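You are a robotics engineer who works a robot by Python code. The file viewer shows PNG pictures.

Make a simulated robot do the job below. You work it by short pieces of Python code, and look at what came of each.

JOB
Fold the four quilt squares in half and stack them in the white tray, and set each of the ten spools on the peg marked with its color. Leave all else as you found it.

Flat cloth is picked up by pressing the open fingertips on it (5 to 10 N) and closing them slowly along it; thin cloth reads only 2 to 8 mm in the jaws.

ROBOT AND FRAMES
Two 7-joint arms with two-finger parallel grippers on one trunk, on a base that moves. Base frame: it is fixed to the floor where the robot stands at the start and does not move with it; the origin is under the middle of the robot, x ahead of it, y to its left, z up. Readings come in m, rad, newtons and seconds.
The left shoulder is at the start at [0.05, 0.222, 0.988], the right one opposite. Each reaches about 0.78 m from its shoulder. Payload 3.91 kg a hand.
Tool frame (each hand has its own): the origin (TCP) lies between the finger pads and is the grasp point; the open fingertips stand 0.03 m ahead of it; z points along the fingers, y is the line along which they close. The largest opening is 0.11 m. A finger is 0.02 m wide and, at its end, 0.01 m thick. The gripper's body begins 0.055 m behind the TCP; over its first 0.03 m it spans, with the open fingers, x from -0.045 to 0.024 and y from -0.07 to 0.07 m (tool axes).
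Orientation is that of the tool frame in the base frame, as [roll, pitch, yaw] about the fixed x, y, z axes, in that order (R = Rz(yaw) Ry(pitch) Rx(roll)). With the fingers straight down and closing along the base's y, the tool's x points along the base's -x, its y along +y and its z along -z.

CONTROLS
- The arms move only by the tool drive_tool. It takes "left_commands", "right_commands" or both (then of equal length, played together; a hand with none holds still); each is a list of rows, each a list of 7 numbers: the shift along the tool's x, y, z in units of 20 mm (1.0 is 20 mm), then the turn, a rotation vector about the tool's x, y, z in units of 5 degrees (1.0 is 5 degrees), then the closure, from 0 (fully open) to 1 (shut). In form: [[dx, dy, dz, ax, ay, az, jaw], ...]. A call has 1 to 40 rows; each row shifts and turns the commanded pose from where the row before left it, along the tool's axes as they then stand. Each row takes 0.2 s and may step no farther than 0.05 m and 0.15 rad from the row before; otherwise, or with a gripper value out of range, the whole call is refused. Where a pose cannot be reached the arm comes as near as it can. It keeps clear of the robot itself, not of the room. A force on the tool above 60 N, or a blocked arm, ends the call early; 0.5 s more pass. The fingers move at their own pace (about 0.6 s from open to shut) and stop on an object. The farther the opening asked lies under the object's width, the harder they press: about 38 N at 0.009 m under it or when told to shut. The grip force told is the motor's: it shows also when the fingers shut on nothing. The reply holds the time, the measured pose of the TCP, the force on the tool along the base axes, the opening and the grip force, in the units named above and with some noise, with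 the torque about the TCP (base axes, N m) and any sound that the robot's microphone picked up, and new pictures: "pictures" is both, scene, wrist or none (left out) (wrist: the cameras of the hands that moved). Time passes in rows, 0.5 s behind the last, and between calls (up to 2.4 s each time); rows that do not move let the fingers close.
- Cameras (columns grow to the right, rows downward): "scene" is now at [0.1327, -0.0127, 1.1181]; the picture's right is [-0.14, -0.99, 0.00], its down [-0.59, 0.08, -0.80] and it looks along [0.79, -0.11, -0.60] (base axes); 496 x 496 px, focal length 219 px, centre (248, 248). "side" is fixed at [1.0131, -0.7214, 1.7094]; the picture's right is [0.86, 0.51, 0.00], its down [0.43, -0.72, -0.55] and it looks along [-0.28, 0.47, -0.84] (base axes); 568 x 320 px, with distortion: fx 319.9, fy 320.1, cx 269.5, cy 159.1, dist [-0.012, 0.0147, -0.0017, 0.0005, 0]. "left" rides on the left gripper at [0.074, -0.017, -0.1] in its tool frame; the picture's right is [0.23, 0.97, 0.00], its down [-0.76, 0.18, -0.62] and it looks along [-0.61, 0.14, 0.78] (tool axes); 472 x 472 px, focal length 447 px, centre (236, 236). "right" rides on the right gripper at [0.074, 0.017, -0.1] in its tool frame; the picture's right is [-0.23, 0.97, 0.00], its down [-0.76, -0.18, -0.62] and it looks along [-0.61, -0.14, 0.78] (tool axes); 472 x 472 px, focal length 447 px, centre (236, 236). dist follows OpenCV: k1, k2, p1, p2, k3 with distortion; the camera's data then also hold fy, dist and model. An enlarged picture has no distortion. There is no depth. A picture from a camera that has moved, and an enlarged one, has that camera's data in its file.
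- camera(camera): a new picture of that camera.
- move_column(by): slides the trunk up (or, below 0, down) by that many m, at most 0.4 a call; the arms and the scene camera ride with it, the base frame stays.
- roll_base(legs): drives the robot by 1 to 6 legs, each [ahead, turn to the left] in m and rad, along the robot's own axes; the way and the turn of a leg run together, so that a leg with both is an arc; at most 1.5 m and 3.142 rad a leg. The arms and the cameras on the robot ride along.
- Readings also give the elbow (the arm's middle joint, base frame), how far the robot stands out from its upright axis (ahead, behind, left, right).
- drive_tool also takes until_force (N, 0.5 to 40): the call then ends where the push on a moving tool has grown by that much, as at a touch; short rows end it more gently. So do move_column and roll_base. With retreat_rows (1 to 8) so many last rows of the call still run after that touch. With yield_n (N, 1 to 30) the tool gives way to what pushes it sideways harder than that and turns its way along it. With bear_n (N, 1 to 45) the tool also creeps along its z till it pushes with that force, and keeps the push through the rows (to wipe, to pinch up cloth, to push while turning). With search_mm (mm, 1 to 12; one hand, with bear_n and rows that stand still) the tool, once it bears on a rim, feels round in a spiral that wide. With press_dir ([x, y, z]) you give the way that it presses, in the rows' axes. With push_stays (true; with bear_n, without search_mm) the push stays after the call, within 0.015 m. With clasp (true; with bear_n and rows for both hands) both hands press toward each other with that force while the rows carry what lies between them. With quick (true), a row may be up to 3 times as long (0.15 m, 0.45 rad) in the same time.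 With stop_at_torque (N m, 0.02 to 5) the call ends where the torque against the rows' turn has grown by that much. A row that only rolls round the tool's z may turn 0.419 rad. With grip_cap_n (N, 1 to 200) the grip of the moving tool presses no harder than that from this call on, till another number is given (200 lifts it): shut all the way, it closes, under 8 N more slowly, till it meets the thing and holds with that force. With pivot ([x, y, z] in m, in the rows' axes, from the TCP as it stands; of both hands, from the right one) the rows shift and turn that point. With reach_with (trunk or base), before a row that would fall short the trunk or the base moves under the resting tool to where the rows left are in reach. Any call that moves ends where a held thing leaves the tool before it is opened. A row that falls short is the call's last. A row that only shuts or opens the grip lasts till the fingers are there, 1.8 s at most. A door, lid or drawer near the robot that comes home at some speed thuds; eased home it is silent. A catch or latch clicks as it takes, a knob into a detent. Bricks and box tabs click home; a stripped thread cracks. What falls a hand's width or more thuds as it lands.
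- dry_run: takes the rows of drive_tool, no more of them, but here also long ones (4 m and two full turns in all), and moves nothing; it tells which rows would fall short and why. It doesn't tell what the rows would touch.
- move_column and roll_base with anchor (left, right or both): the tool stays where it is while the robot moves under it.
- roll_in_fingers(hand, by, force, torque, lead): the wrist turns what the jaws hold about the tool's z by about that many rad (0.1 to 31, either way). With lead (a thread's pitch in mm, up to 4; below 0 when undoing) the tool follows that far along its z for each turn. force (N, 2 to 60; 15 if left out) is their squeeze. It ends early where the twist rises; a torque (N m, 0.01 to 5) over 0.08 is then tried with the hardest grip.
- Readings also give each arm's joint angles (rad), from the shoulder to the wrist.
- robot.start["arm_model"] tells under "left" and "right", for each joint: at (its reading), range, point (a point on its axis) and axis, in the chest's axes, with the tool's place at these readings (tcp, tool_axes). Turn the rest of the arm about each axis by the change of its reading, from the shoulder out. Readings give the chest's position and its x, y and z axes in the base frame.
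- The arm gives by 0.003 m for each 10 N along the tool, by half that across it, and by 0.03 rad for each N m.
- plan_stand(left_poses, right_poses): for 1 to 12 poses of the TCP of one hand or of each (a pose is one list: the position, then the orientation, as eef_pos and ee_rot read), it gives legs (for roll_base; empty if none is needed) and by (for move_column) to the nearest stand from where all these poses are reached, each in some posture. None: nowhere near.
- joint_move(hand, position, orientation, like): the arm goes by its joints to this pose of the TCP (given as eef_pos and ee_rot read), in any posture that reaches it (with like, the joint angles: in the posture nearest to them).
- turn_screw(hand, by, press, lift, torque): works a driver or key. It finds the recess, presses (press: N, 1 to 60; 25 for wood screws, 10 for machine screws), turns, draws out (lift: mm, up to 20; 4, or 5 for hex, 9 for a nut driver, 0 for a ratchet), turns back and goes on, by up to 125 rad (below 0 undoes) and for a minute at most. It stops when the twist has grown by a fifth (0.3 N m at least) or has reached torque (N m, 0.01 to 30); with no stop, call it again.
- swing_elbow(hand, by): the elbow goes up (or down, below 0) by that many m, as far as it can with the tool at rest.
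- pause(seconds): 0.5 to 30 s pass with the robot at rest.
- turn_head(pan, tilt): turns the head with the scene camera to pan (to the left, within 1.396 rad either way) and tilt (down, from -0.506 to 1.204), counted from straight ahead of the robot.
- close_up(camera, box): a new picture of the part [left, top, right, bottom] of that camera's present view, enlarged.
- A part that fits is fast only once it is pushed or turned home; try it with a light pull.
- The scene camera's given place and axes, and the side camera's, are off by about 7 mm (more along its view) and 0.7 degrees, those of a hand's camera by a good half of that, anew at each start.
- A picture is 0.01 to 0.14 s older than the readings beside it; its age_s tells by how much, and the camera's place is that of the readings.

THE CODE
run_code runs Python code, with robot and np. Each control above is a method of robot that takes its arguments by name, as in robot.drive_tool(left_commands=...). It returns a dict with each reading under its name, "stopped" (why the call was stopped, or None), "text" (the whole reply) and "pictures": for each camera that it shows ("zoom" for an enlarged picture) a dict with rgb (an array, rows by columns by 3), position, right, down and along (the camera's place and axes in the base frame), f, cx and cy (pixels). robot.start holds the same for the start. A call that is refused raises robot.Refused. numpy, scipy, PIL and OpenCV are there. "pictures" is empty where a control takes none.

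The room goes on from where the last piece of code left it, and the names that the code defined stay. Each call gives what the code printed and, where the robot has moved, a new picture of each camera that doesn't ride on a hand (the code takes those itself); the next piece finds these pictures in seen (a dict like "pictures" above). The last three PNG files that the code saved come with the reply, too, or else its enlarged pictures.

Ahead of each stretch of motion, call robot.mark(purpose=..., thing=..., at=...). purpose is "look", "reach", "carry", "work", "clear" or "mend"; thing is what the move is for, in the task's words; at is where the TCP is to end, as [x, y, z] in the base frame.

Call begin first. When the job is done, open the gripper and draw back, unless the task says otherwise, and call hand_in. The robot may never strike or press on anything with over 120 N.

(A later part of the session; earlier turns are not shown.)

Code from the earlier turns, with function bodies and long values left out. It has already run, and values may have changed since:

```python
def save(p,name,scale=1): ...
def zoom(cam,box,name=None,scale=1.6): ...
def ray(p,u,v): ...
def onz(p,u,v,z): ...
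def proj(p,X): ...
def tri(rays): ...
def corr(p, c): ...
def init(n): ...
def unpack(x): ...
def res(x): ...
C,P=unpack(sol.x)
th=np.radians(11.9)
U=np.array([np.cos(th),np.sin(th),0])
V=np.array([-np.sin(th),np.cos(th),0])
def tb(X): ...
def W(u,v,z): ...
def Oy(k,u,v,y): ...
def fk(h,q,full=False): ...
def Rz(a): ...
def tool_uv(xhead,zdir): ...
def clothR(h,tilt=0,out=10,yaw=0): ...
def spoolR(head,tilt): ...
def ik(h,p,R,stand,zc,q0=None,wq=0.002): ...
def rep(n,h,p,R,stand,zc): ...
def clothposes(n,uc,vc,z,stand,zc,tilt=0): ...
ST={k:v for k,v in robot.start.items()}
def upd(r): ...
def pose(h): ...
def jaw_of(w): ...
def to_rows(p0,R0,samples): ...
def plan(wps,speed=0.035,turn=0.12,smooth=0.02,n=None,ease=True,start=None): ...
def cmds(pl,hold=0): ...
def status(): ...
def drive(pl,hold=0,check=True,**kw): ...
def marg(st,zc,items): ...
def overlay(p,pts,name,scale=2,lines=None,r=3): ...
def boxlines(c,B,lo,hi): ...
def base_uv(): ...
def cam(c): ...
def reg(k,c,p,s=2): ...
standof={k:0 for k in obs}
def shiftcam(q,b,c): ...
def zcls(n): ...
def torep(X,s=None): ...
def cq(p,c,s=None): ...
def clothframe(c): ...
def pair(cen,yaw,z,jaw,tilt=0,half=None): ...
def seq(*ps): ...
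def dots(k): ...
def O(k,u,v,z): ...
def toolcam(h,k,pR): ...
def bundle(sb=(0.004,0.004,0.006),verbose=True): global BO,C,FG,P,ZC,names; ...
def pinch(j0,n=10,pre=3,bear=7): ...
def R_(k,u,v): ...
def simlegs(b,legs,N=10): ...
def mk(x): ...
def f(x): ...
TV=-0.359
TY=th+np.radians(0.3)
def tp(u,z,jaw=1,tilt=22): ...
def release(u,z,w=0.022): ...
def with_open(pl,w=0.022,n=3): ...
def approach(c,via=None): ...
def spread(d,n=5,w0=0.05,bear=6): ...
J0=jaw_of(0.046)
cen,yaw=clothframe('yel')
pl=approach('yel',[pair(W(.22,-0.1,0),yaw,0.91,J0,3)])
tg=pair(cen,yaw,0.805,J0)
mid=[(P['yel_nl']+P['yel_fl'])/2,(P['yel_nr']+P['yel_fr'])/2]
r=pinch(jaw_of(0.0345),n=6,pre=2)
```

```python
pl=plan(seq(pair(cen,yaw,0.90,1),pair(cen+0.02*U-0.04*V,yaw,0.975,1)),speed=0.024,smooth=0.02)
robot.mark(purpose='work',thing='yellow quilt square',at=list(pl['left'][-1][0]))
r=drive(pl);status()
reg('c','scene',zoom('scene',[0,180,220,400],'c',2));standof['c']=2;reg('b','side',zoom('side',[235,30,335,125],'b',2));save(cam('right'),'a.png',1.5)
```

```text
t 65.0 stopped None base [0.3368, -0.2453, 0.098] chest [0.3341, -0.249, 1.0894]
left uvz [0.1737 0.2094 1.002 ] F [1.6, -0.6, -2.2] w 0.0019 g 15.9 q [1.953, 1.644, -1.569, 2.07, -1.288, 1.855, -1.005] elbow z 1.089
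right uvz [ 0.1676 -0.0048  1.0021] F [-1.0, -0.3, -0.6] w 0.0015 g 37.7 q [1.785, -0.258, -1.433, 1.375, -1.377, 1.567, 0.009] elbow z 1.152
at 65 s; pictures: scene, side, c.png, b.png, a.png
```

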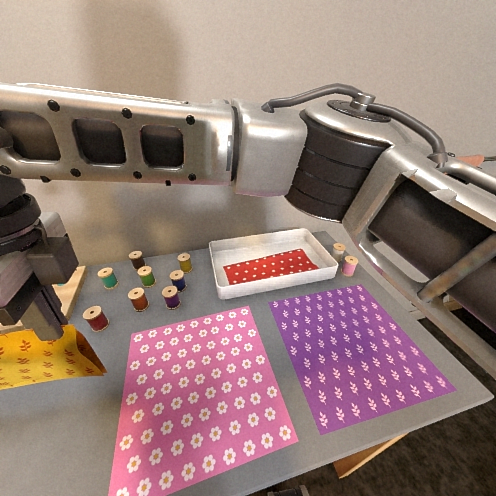

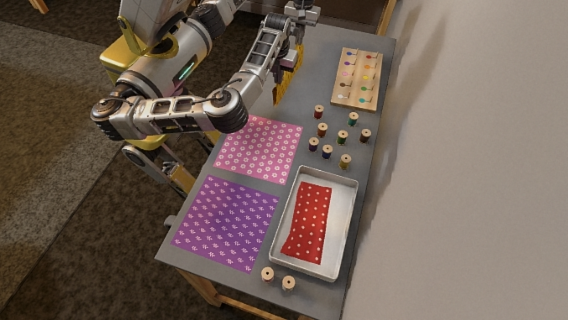

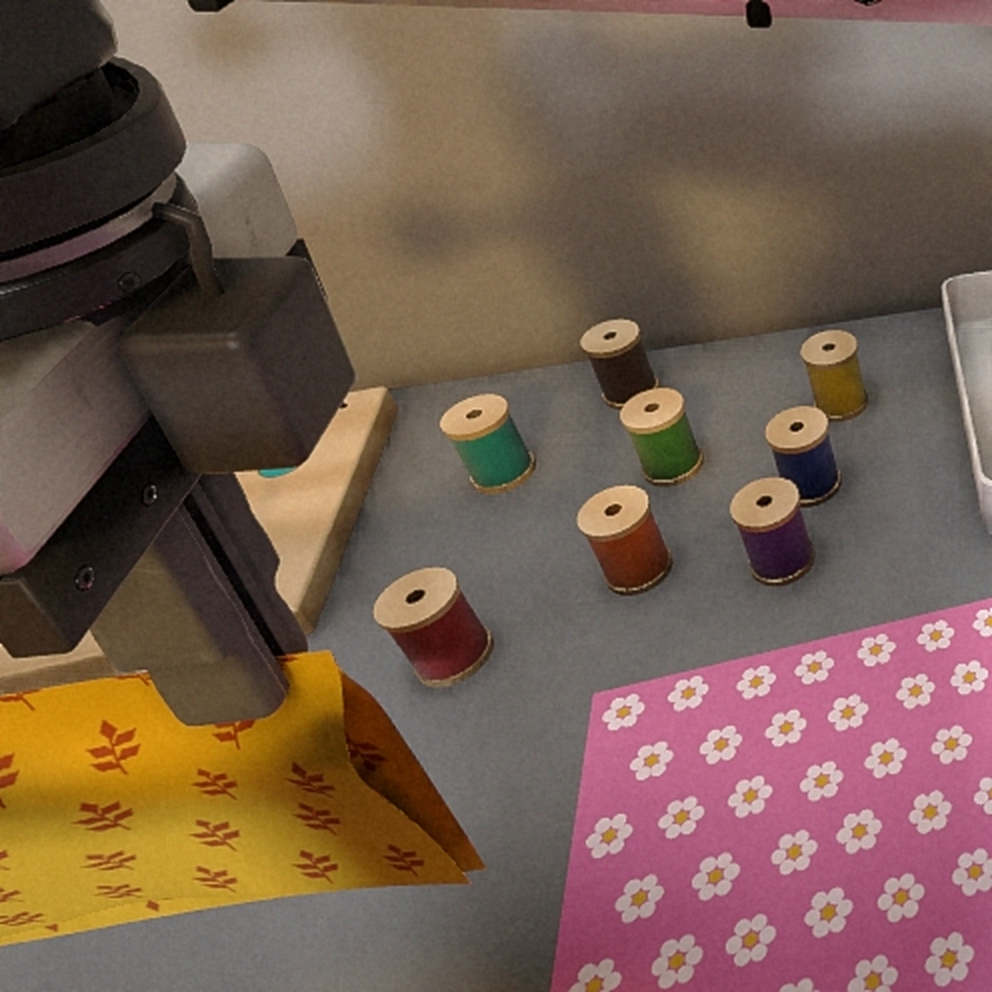

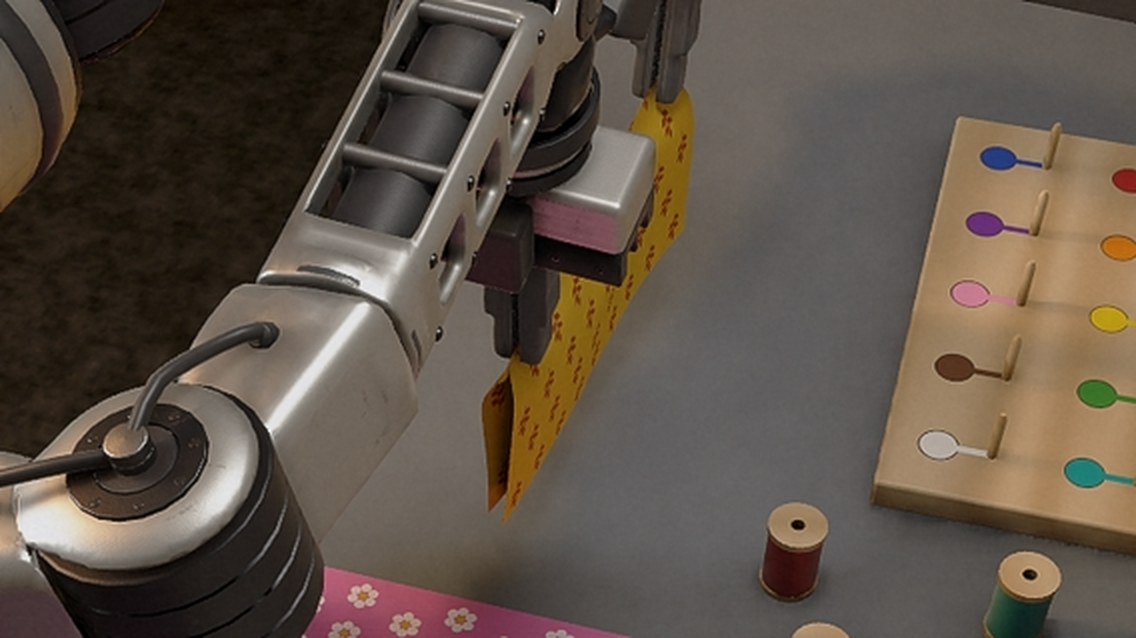

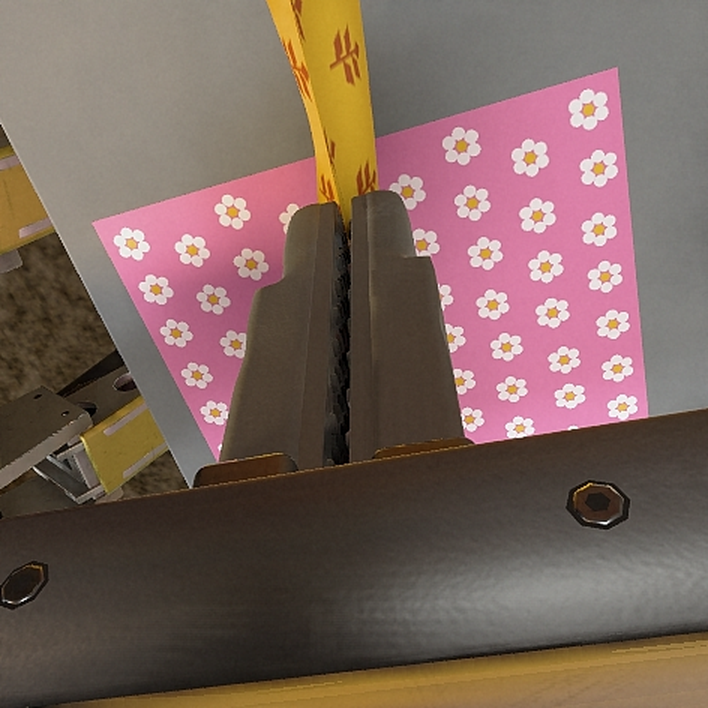

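```python
hang=[]
for a,b in[((469,883),(489,512)),((486,869),(503,524))]:
    X,e=tri([R_('c',*a),R_('b',*b)]);print(tb(X),e[0]);hang.append(pose('right')[0][2]-0.0298-X[2])
print(hang)
HL=float(np.mean(hang))
pl=plan(seq(pair(W(.27,-0.15,0),TY,0.992,1,8),pair(W(.41,TV+0.01,0),TY,0.982,1,18),tp(.452,0.955),tp(.457,0.815+HL)),speed=0.034,turn=0.1,smooth=0.025)
print(len(pl['left']))
robot.mark(purpose='carry',thing='yellow quilt square',at=list(pl['left'][-1][0]))
r=drive(pl);status()
reg('c','scene',zoom('scene',[185,160,365,340],'c',2));reg('b','side',zoom('side',[265,160,365,285],'b',2))
```

```text
[ 0.1569 -0.0197  0.8697] 0.00015463058811459086
[ 0.1645 -0.0201  0.863 ] 0.0007080769165060081
[np.float64(0.10255759157343702), np.float64(0.10927639700299063)]
20
t 69.7 stopped None base [0.3368, -0.2453, 0.098] chest [0.3341, -0.2489, 1.0898]
left uvz [ 0.4445 -0.252   0.9463] F [-0.1, 0.6, -1.3] w 0.0019 g 15.3 q [1.716, -0.058, -1.758, 0.815, -1.587, 1.216, -0.578] elbow z 1.129
right uvz [ 0.4449 -0.4666  0.9481] F [-0.5, 0.2, 0.1] w 0.0015 g 37.6 q [1.555, 0.606, -1.408, 1.028, -1.653, 1.293, -1.293] elbow z 1.089
at 70 s; pictures: scene, side, c.png, b.png
```

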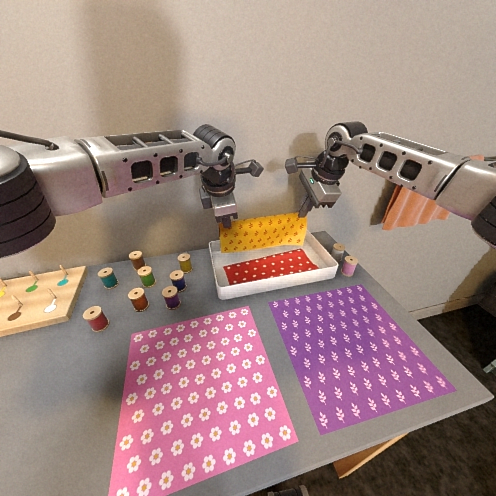

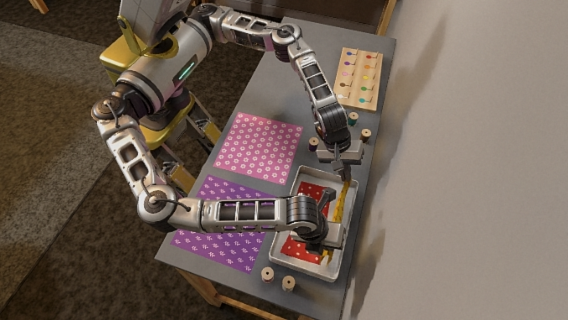

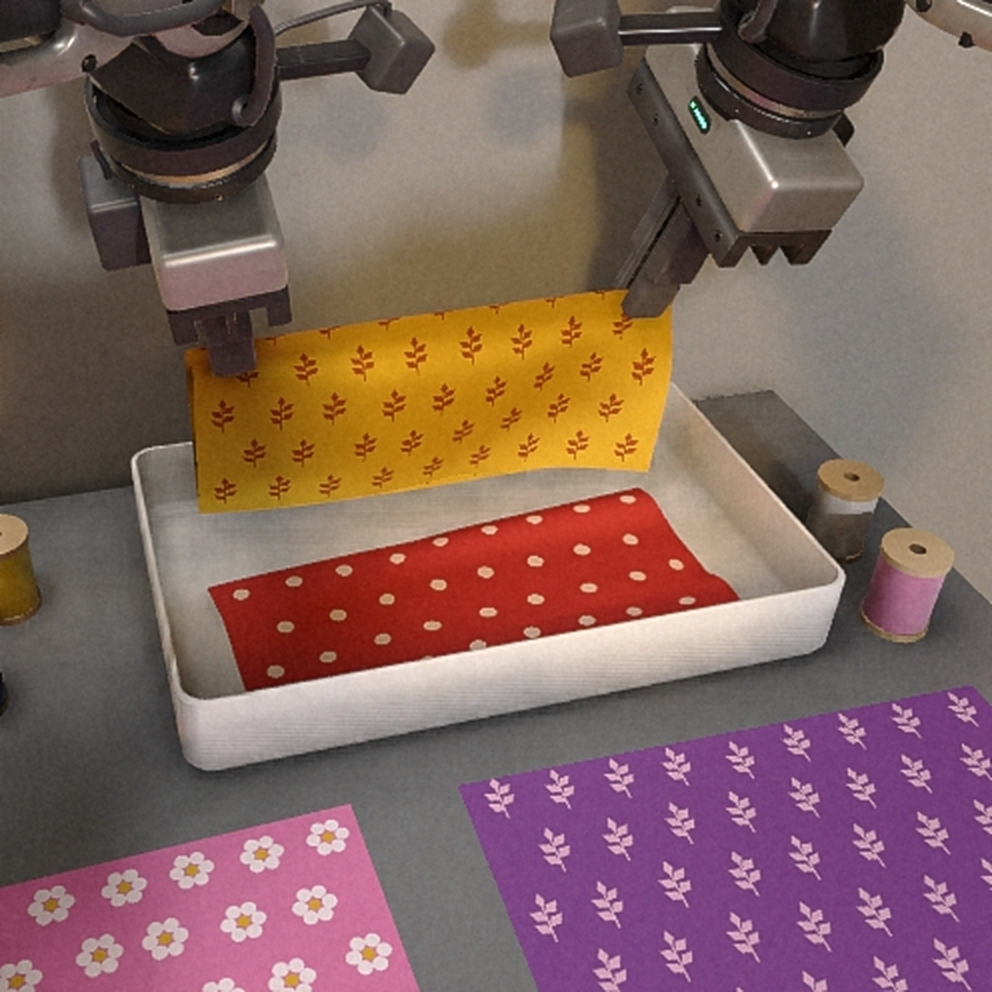

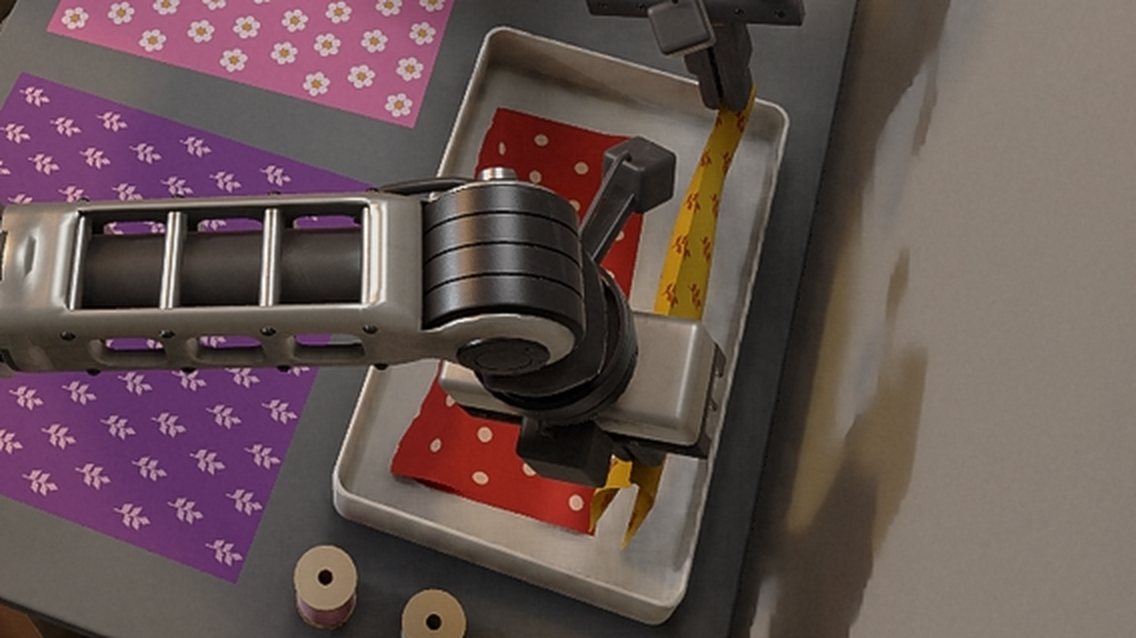

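```python
pl=plan(seq(tp(.453,0.908,1,22),tp(.43,0.894,1,21),tp(.395,0.866,1,18),tp(.352,0.826,1,14)),speed=0.013,smooth=0.005)
robot.mark(purpose='carry',thing='yellow quilt square',at=list(pl['left'][-1][0]))
r=drive(pl);status()
reg('c','scene',zoom('scene',[195,180,365,350],'c',2));reg('b','side',zoom('side',[265,160,365,285],'b',2));save(cam('left'),'a.png',1.5)
```

```text
t 72.9 stopped None base [0.3368, -0.2453, 0.098] chest [0.3341, -0.249, 1.0915]
left uvz [ 0.3431 -0.2529  0.8547] F [-0.8, 1.5, -1.7] w 0.0019 g 15.9 q [1.635, 0.072, -1.852, 1.286, -1.646, 1.15, -0.211] elbow z 1.105
right uvz [ 0.3446 -0.4657  0.8544] F [0.8, -0.5, 0.9] w 0.0015 g 37.6 q [1.382, 0.869, -1.47, 1.494, -1.702, 1.239, -1.072] elbow z 1.055
at 73 s; pictures: scene, side, c.png, b.png, a.png
```

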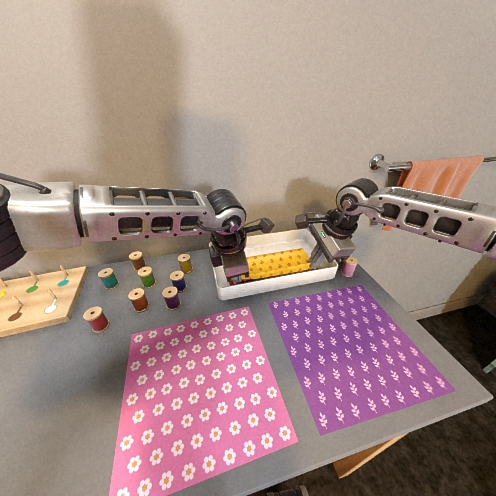

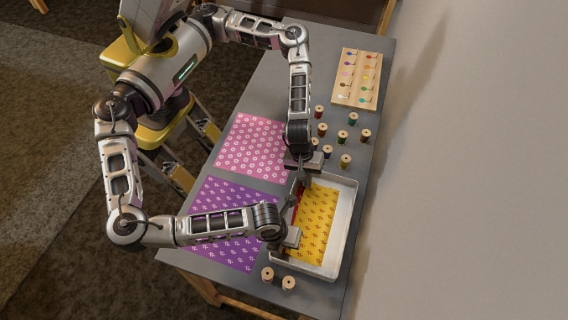

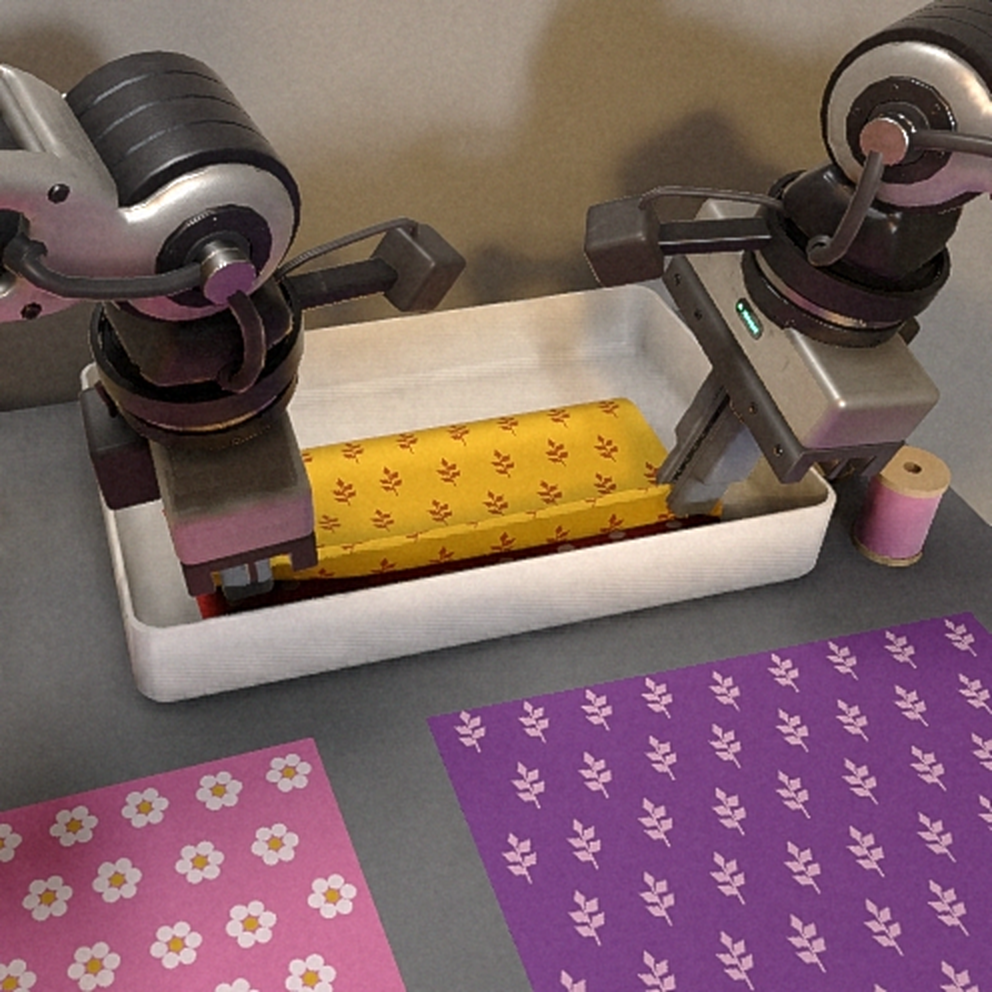

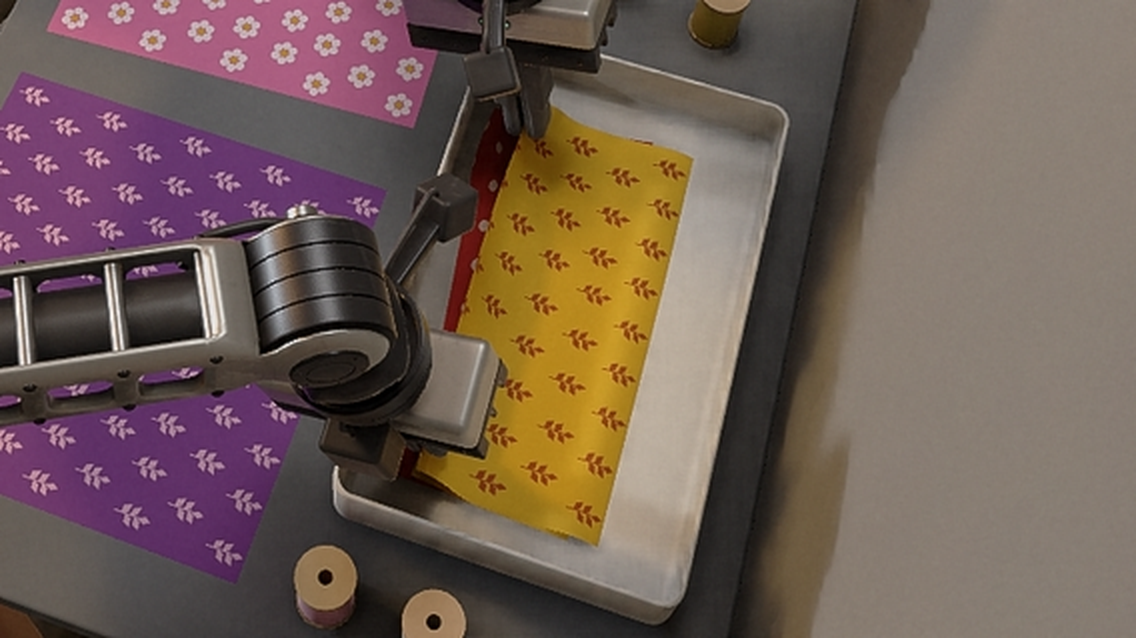

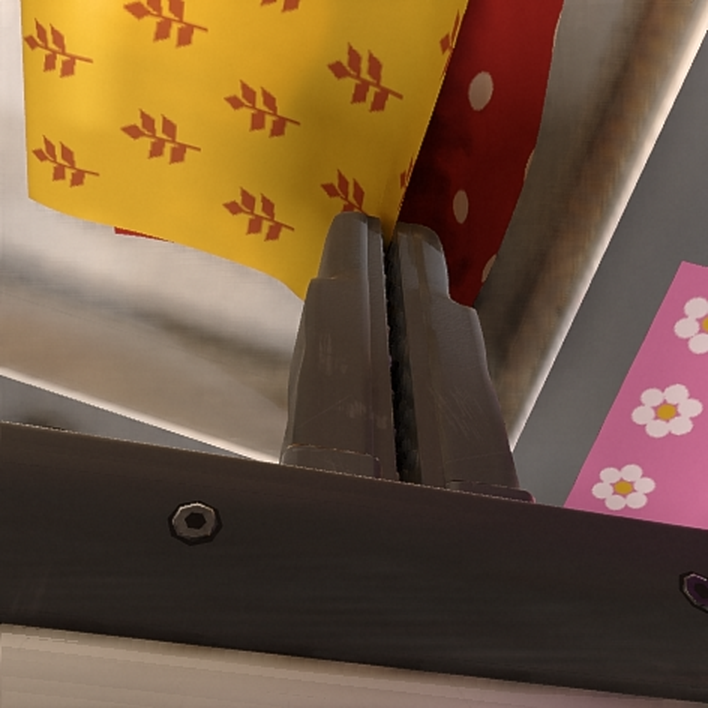

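```python
cen,yaw=clothframe('pnk');print(tb(cen),np.degrees(yaw-th))
J0=jaw_of(0.05);jr=jaw_of(.022)
pl=plan(seq(tp(.352,0.868,jr,12),pair(W(.30,TV+0.04,0),TY,0.895,jaw_of(.035),8),pair(cen,yaw,0.85,J0),pair(cen,yaw,0.805,J0)),speed=0.032,smooth=0.012)
robot.mark(purpose='clear',thing='yellow quilt square',at=list(tp(.352,.868)['left'][0]))
full=with_open(pl);print(len(full['left']));print(robot.dry_run(**cmds(full))['text'])
k=7
r=drive({h:s[:k] for h,s in full.items()})
robot.mark(purpose='reach',thing='pink quilt square',at=list(pl['left'][-1][0]))
r=drive({h:s[k:] for h,s in full.items()});status()
tg=pair(cen,yaw,0.805,J0)
for h in tg: print(h,'residual',tb(tg[h][0])-tb(pose(h)[0]))
mid=[(P['pnk_nl']+P['pnk_fl'])/2,(P['pnk_nr']+P['pnk_fr'])/2]
for h in('left','right'): overlay(cq(cam(h),h),[],h+'.png',1.5,[mid,[P['pnk_nl'],P['pnk_fl']],[P['pnk_nr'],P['pnk_fr']]])
reg('b','side',zoom('side',[265,160,365,285],'b',2))
```

```text
[ 0.1513 -0.1484  0.7996] 2.216018433634183
18
every row is in reach
t 77.9 stopped None base [0.3368, -0.2453, 0.098] chest [0.3341, -0.249, 1.0947]
left uvz [ 0.1457 -0.042   0.8361] F [1.3, 0.3, -1.1] w 0.0487 g 0.1 q [1.628, 0.88, -1.929, 2.347, -1.77, 1.21, 0.061] elbow z 1.099
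right uvz [ 0.1547 -0.2546  0.8352] F [-1.0, -0.7, 0.6] w 0.0487 g 0.0 q [1.33, 0.613, -1.574, 2.119, -1.789, 1.433, -0.208] elbow z 1.034
left residual [ 0.0009  0.0003 -0.0013]
right residual [-0.     -0.0003 -0.0004]
at 78 s; pictures: scene, side, left.png, right.png, b.png
```

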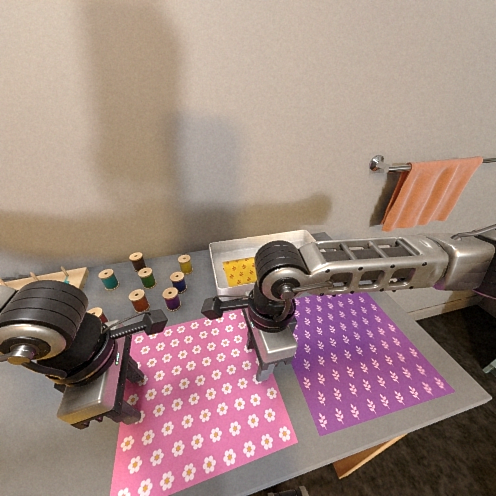

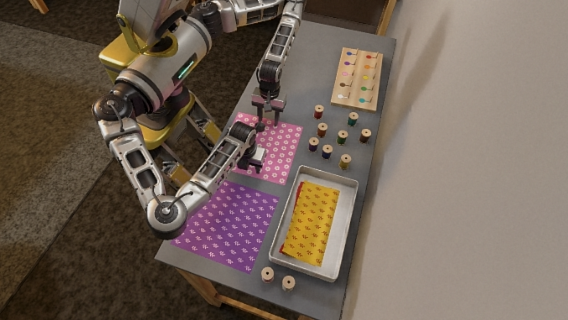

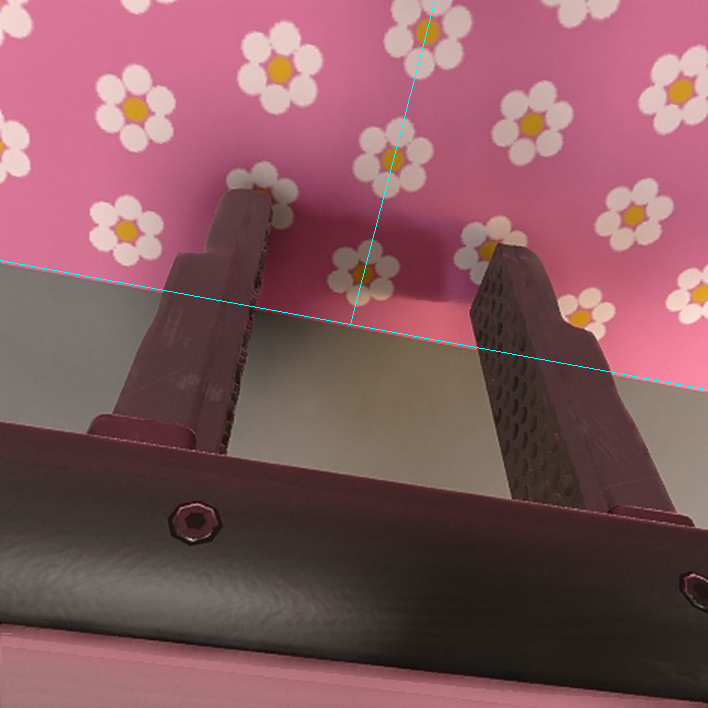

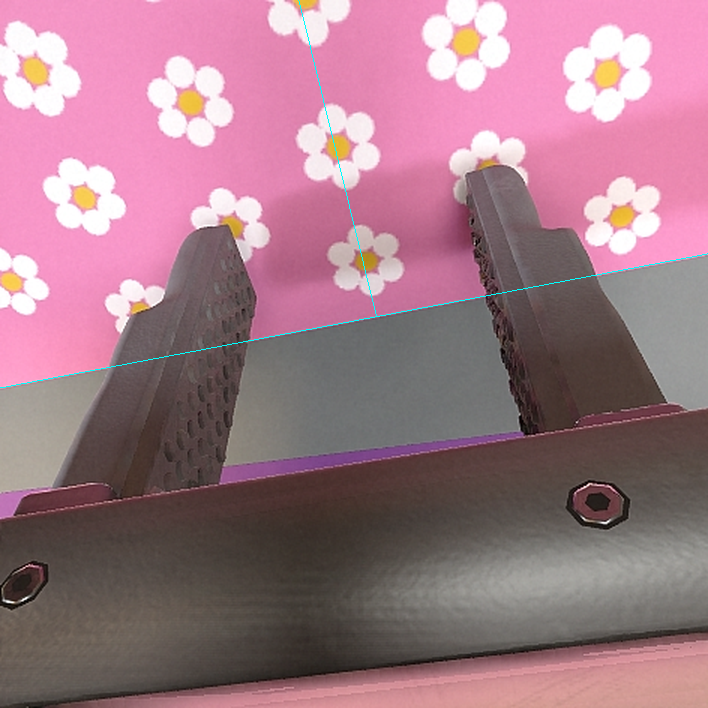

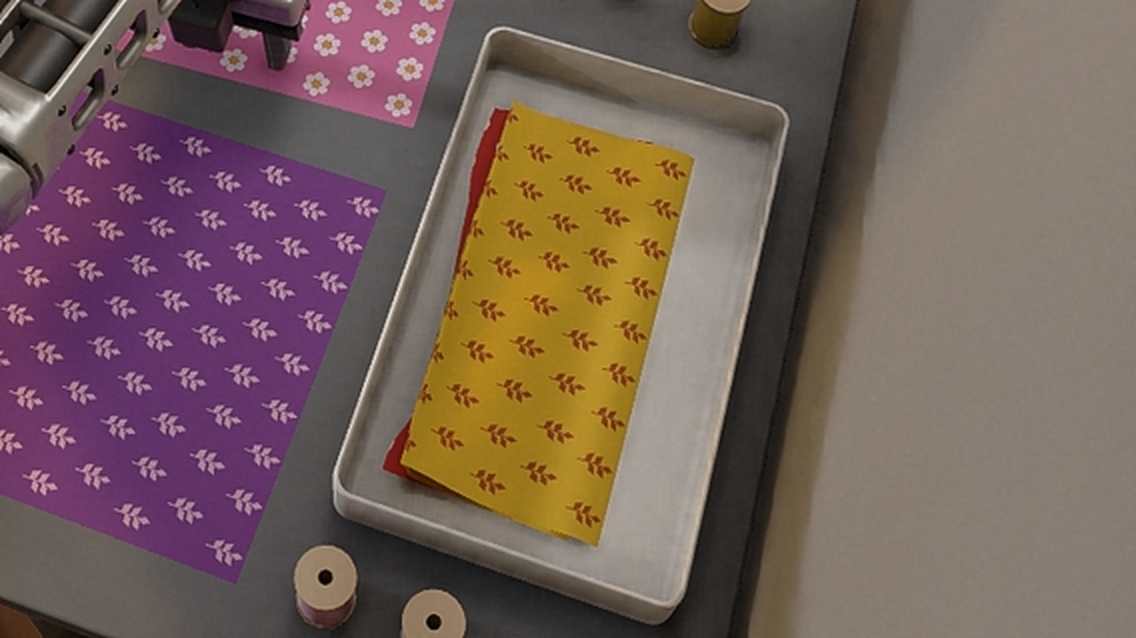

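```python
def full_pinch(w):
    r=pinch(jaw_of(w),n=8,pre=3)
    for i in range(2):
        if r['stopped'] and 'held thing left' in r['stopped']:
            print(r['stopped']);w=(ST['left_width']+ST['right_width'])/2
            r=pinch(jaw_of(w),n=max(2,int(w/0.006)),pre=2)
    return r
robot.mark(purpose='work',thing='pink quilt square',at=list(pose('left')[0]))
r=full_pinch(0.0487);status()
save(r['pictures']['left'],'a.png',1.2)
if not r['stopped'] and max(ST['left_width'],ST['right_width'])<0.008:
    pl=plan(seq(pair(cen,yaw,0.90,1),pair(cen+0.03*U-0.03*V,yaw,0.982,1,3)),speed=0.024,smooth=0.02)
    robot.mark(purpose='work',thing='pink quilt square',at=list(pl['left'][-1][0]))
    r=drive(pl);status()
reg('c','scene',zoom('scene',[60,200,340,480],'c',2));reg('b','side',zoom('side',[215,90,335,195],'b',2))
```

```text
t 81.6 stopped None base [0.3368, -0.2453, 0.098] chest [0.3334, -0.2491, 1.0947]
left uvz [ 0.1464 -0.0435  0.8318] F [1.8, 1.8, 8.8] w 0.0015 g 37.9 q [1.611, 0.876, -1.929, 2.34, -1.792, 1.201, 0.068] elbow z 1.096
right uvz [ 0.1551 -0.2539  0.832 ] F [-1.4, -2.6, 6.4] w 0.0015 g 37.8 q [1.323, 0.607, -1.578, 2.11, -1.796, 1.429, -0.211] elbow z 1.032
t 84.4 stopped None base [0.3368, -0.2453, 0.098] chest [0.3341, -0.2489, 1.0951]
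left uvz [ 0.1758 -0.0716  1.0079] F [1.3, -0.3, -2.3] w 0.0015 g 37.7 q [1.972, 0.785, -1.618, 2.201, -1.246, 1.477, -0.01] elbow z 1.182
right uvz [ 0.1837 -0.2848  1.0096] F [-0.9, -0.5, -1.7] w 0.0015 g 38.3 q [1.637, 0.654, -1.279, 2.037, -1.377, 1.716, -0.309] elbow z 1.117
at 85 s; pictures: scene, side, a.png, c.png, b.png
```

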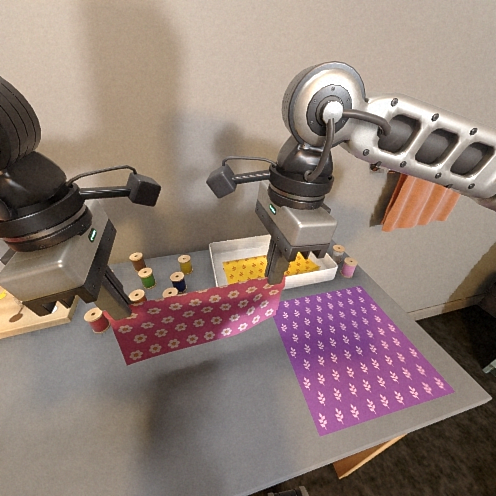

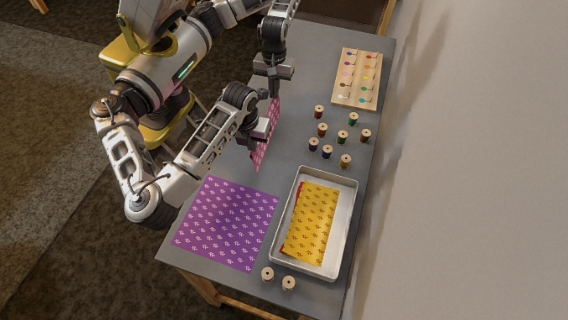

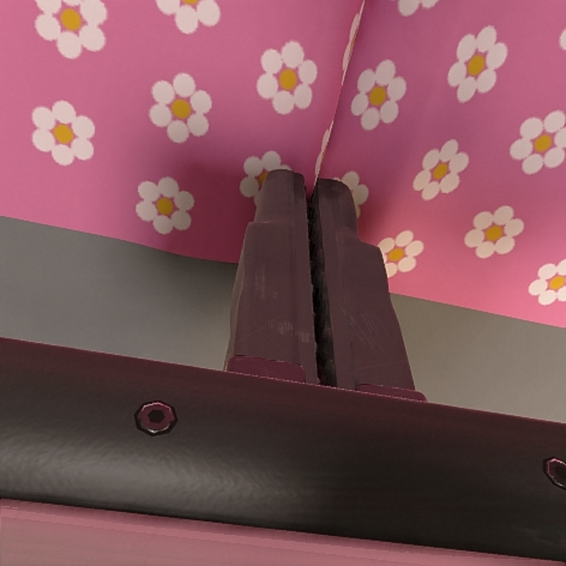

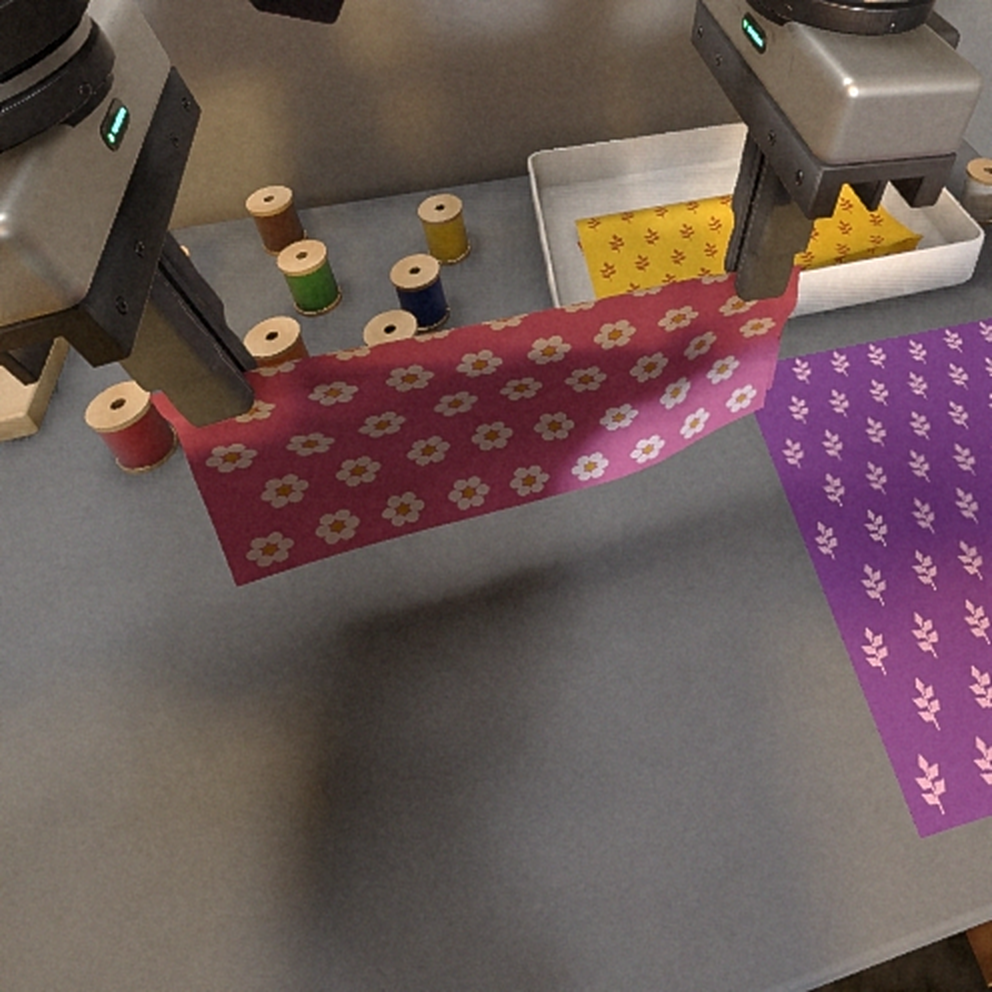

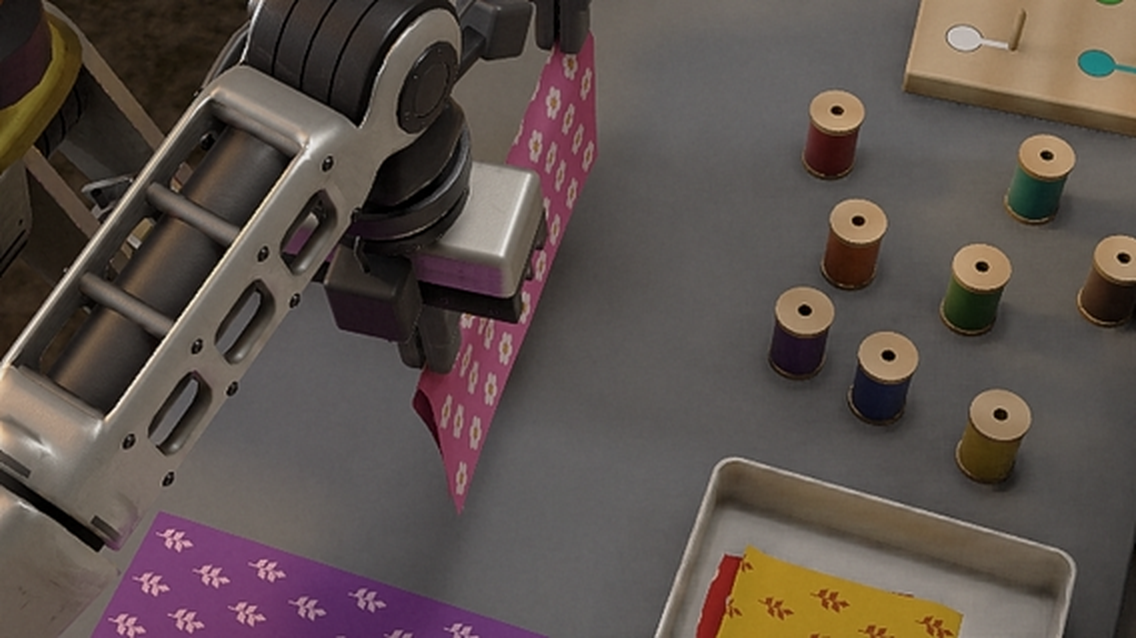

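```python
def carry_lay(name,dz,via):
    pl=plan(seq(*via,pair(W(.41,TV,0),TY,0.982,1,18),tp(.452,0.957),tp(.457,0.922+dz)),speed=0.032,turn=0.1,smooth=0.025)
    robot.mark(purpose='carry',thing=name,at=list(tp(.352,.826+dz,1,14)['left'][0]))
    r=drive(pl)
    if r['stopped']: return r
    zoom('side',[265,160,365,285],'a',2)
    pl=plan(seq(tp(.453,0.908+dz,1,22),tp(.43,0.894+dz,1,21),tp(.395,0.866+dz,1,18),tp(.352,0.826+dz,1,14)),speed=0.013,smooth=0.005)
    r=drive(pl);status()
    reg('c','scene',zoom('scene',[195,180,365,350],'c',2));reg('b','side',zoom('side',[265,160,365,285],'b',2))
    return r
r=carry_lay('pink quilt square',0.003,[pair(W(.29,-0.28,0),TY,0.99,1,10)])
```

```text
t 92.2 stopped None base [0.3368, -0.2453, 0.098] chest [0.334, -0.249, 1.0951]
left uvz [ 0.3436 -0.2522  0.8587] F [1.3, 1.4, -1.3] w 0.0015 g 38.1 q [1.607, 0.08, -1.808, 1.286, -1.686, 1.182, -0.216] elbow z 1.101
right uvz [ 0.3436 -0.466   0.8584] F [-1.4, -1.1, 0.1] w 0.0015 g 38.2 q [1.295, 0.862, -1.339, 1.492, -1.752, 1.3, -1.093] elbow z 1.043
at 92 s; pictures: scene, side, a.png, c.png, b.png
```

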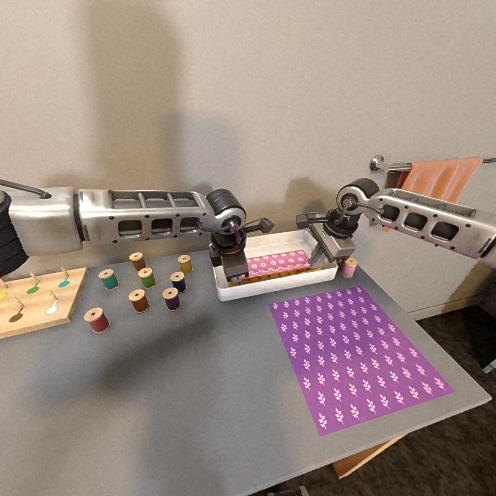

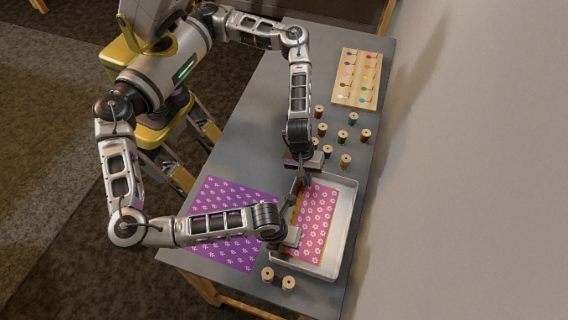

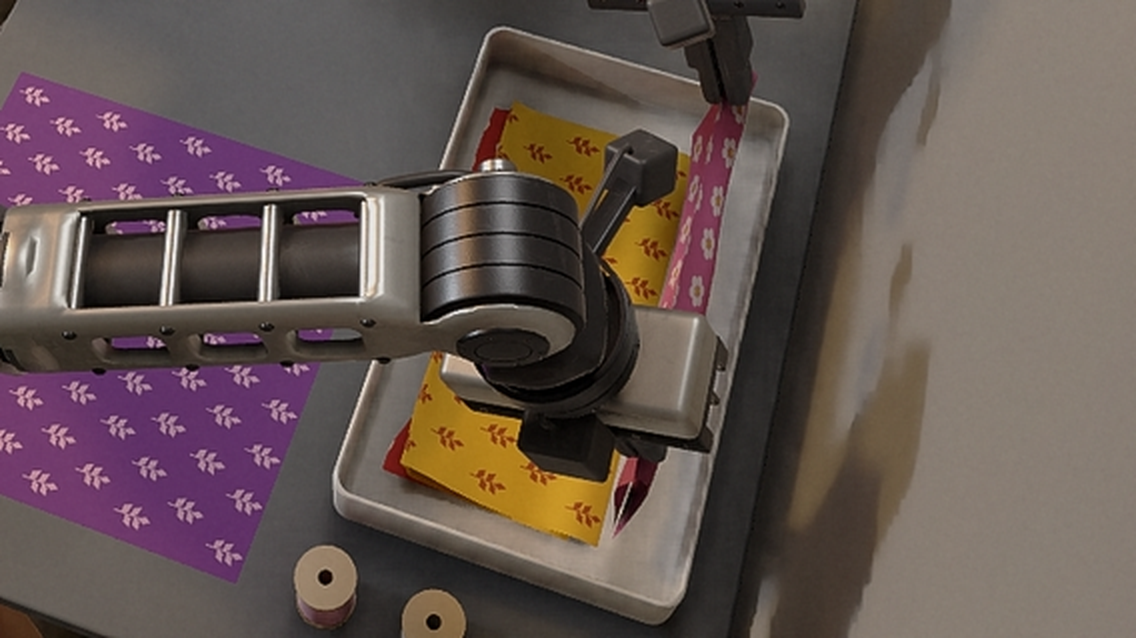

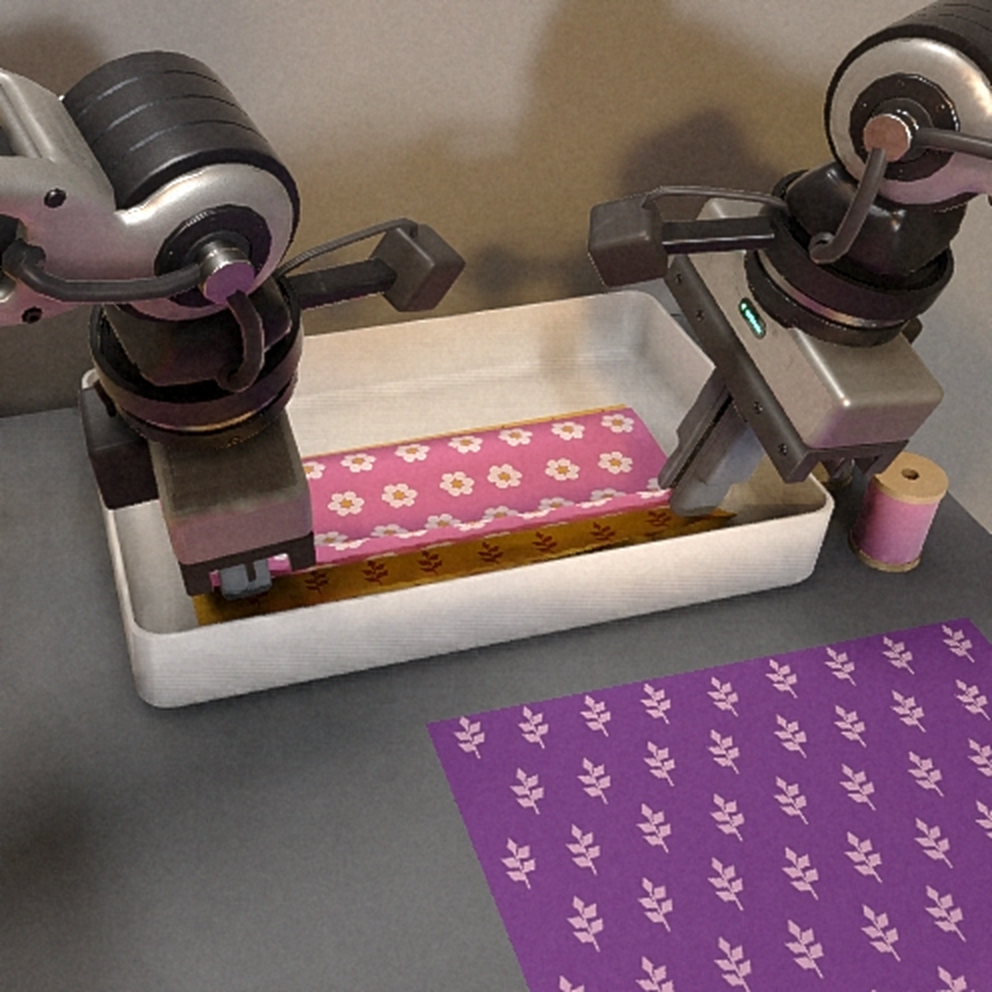

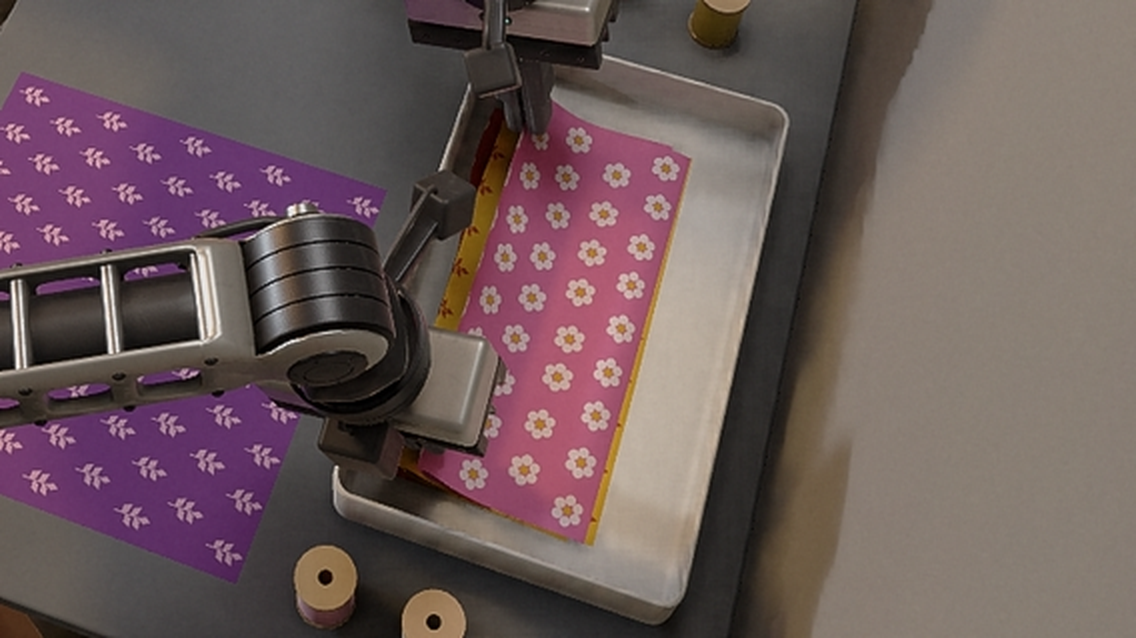

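```python
cen,yaw=clothframe('pur');print(tb(cen),np.degrees(yaw-th))
J0=jaw_of(0.048)
pl=plan(seq(tp(.352,0.872,jr,12),pair(W(.28,TV-0.02,0),TY,0.892,jaw_of(.035),7),pair(cen,yaw,0.85,J0),pair(cen,yaw,0.805,J0)),speed=0.032,smooth=0.012)
robot.mark(purpose='clear',thing='pink quilt square',at=list(tp(.352,.872)['left'][0]))
full=with_open(pl);print(len(full['left']));print(robot.dry_run(**cmds(full))['text'])
k=7
r=drive({h:s[:k] for h,s in full.items()})
robot.mark(purpose='reach',thing='purple quilt square',at=list(pl['left'][-1][0]))
r=drive({h:s[k:] for h,s in full.items()});status()
tg=pair(cen,yaw,0.805,J0)
for h in tg: print(h,'residual',tb(tg[h][0])-tb(pose(h)[0]))
mid=[(P['pur_nl']+P['pur_fl'])/2,(P['pur_nr']+P['pur_fr'])/2]
for h in('left','right'): overlay(cq(cam(h),h),[],h+'.png',1.5,[mid,[P['pur_nl'],P['pur_fl']],[P['pur_nr'],P['pur_fr']]])
reg('b','side',zoom('side',[265,160,365,285],'b',2))
```

```text
[ 0.1529 -0.4382  0.7996] -0.79622972377662
15
every row is in reach
t 97.0 stopped None base [0.3368, -0.2453, 0.098] chest [0.3341, -0.249, 1.088]
left uvz [ 0.1533 -0.3321  0.8349] F [1.6, -0.3, -2.1] w 0.0465 g 0.0 q [1.567, -0.145, -1.78, 1.517, -1.587, 1.246, 0.194] elbow z 1.083
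right uvz [ 0.1503 -0.5443  0.8337] F [-0.4, -1.1, 0.3] w 0.0465 g 0.0 q [1.161, 1.426, -1.351, 1.984, -1.59, 1.367, -1.121] elbow z 1.067
left residual [ 0.0003  0.0005 -0.0001]
right residual [ 0.0003 -0.0005  0.0011]
at 97 s; pictures: scene, side, left.png, right.png, b.png
```

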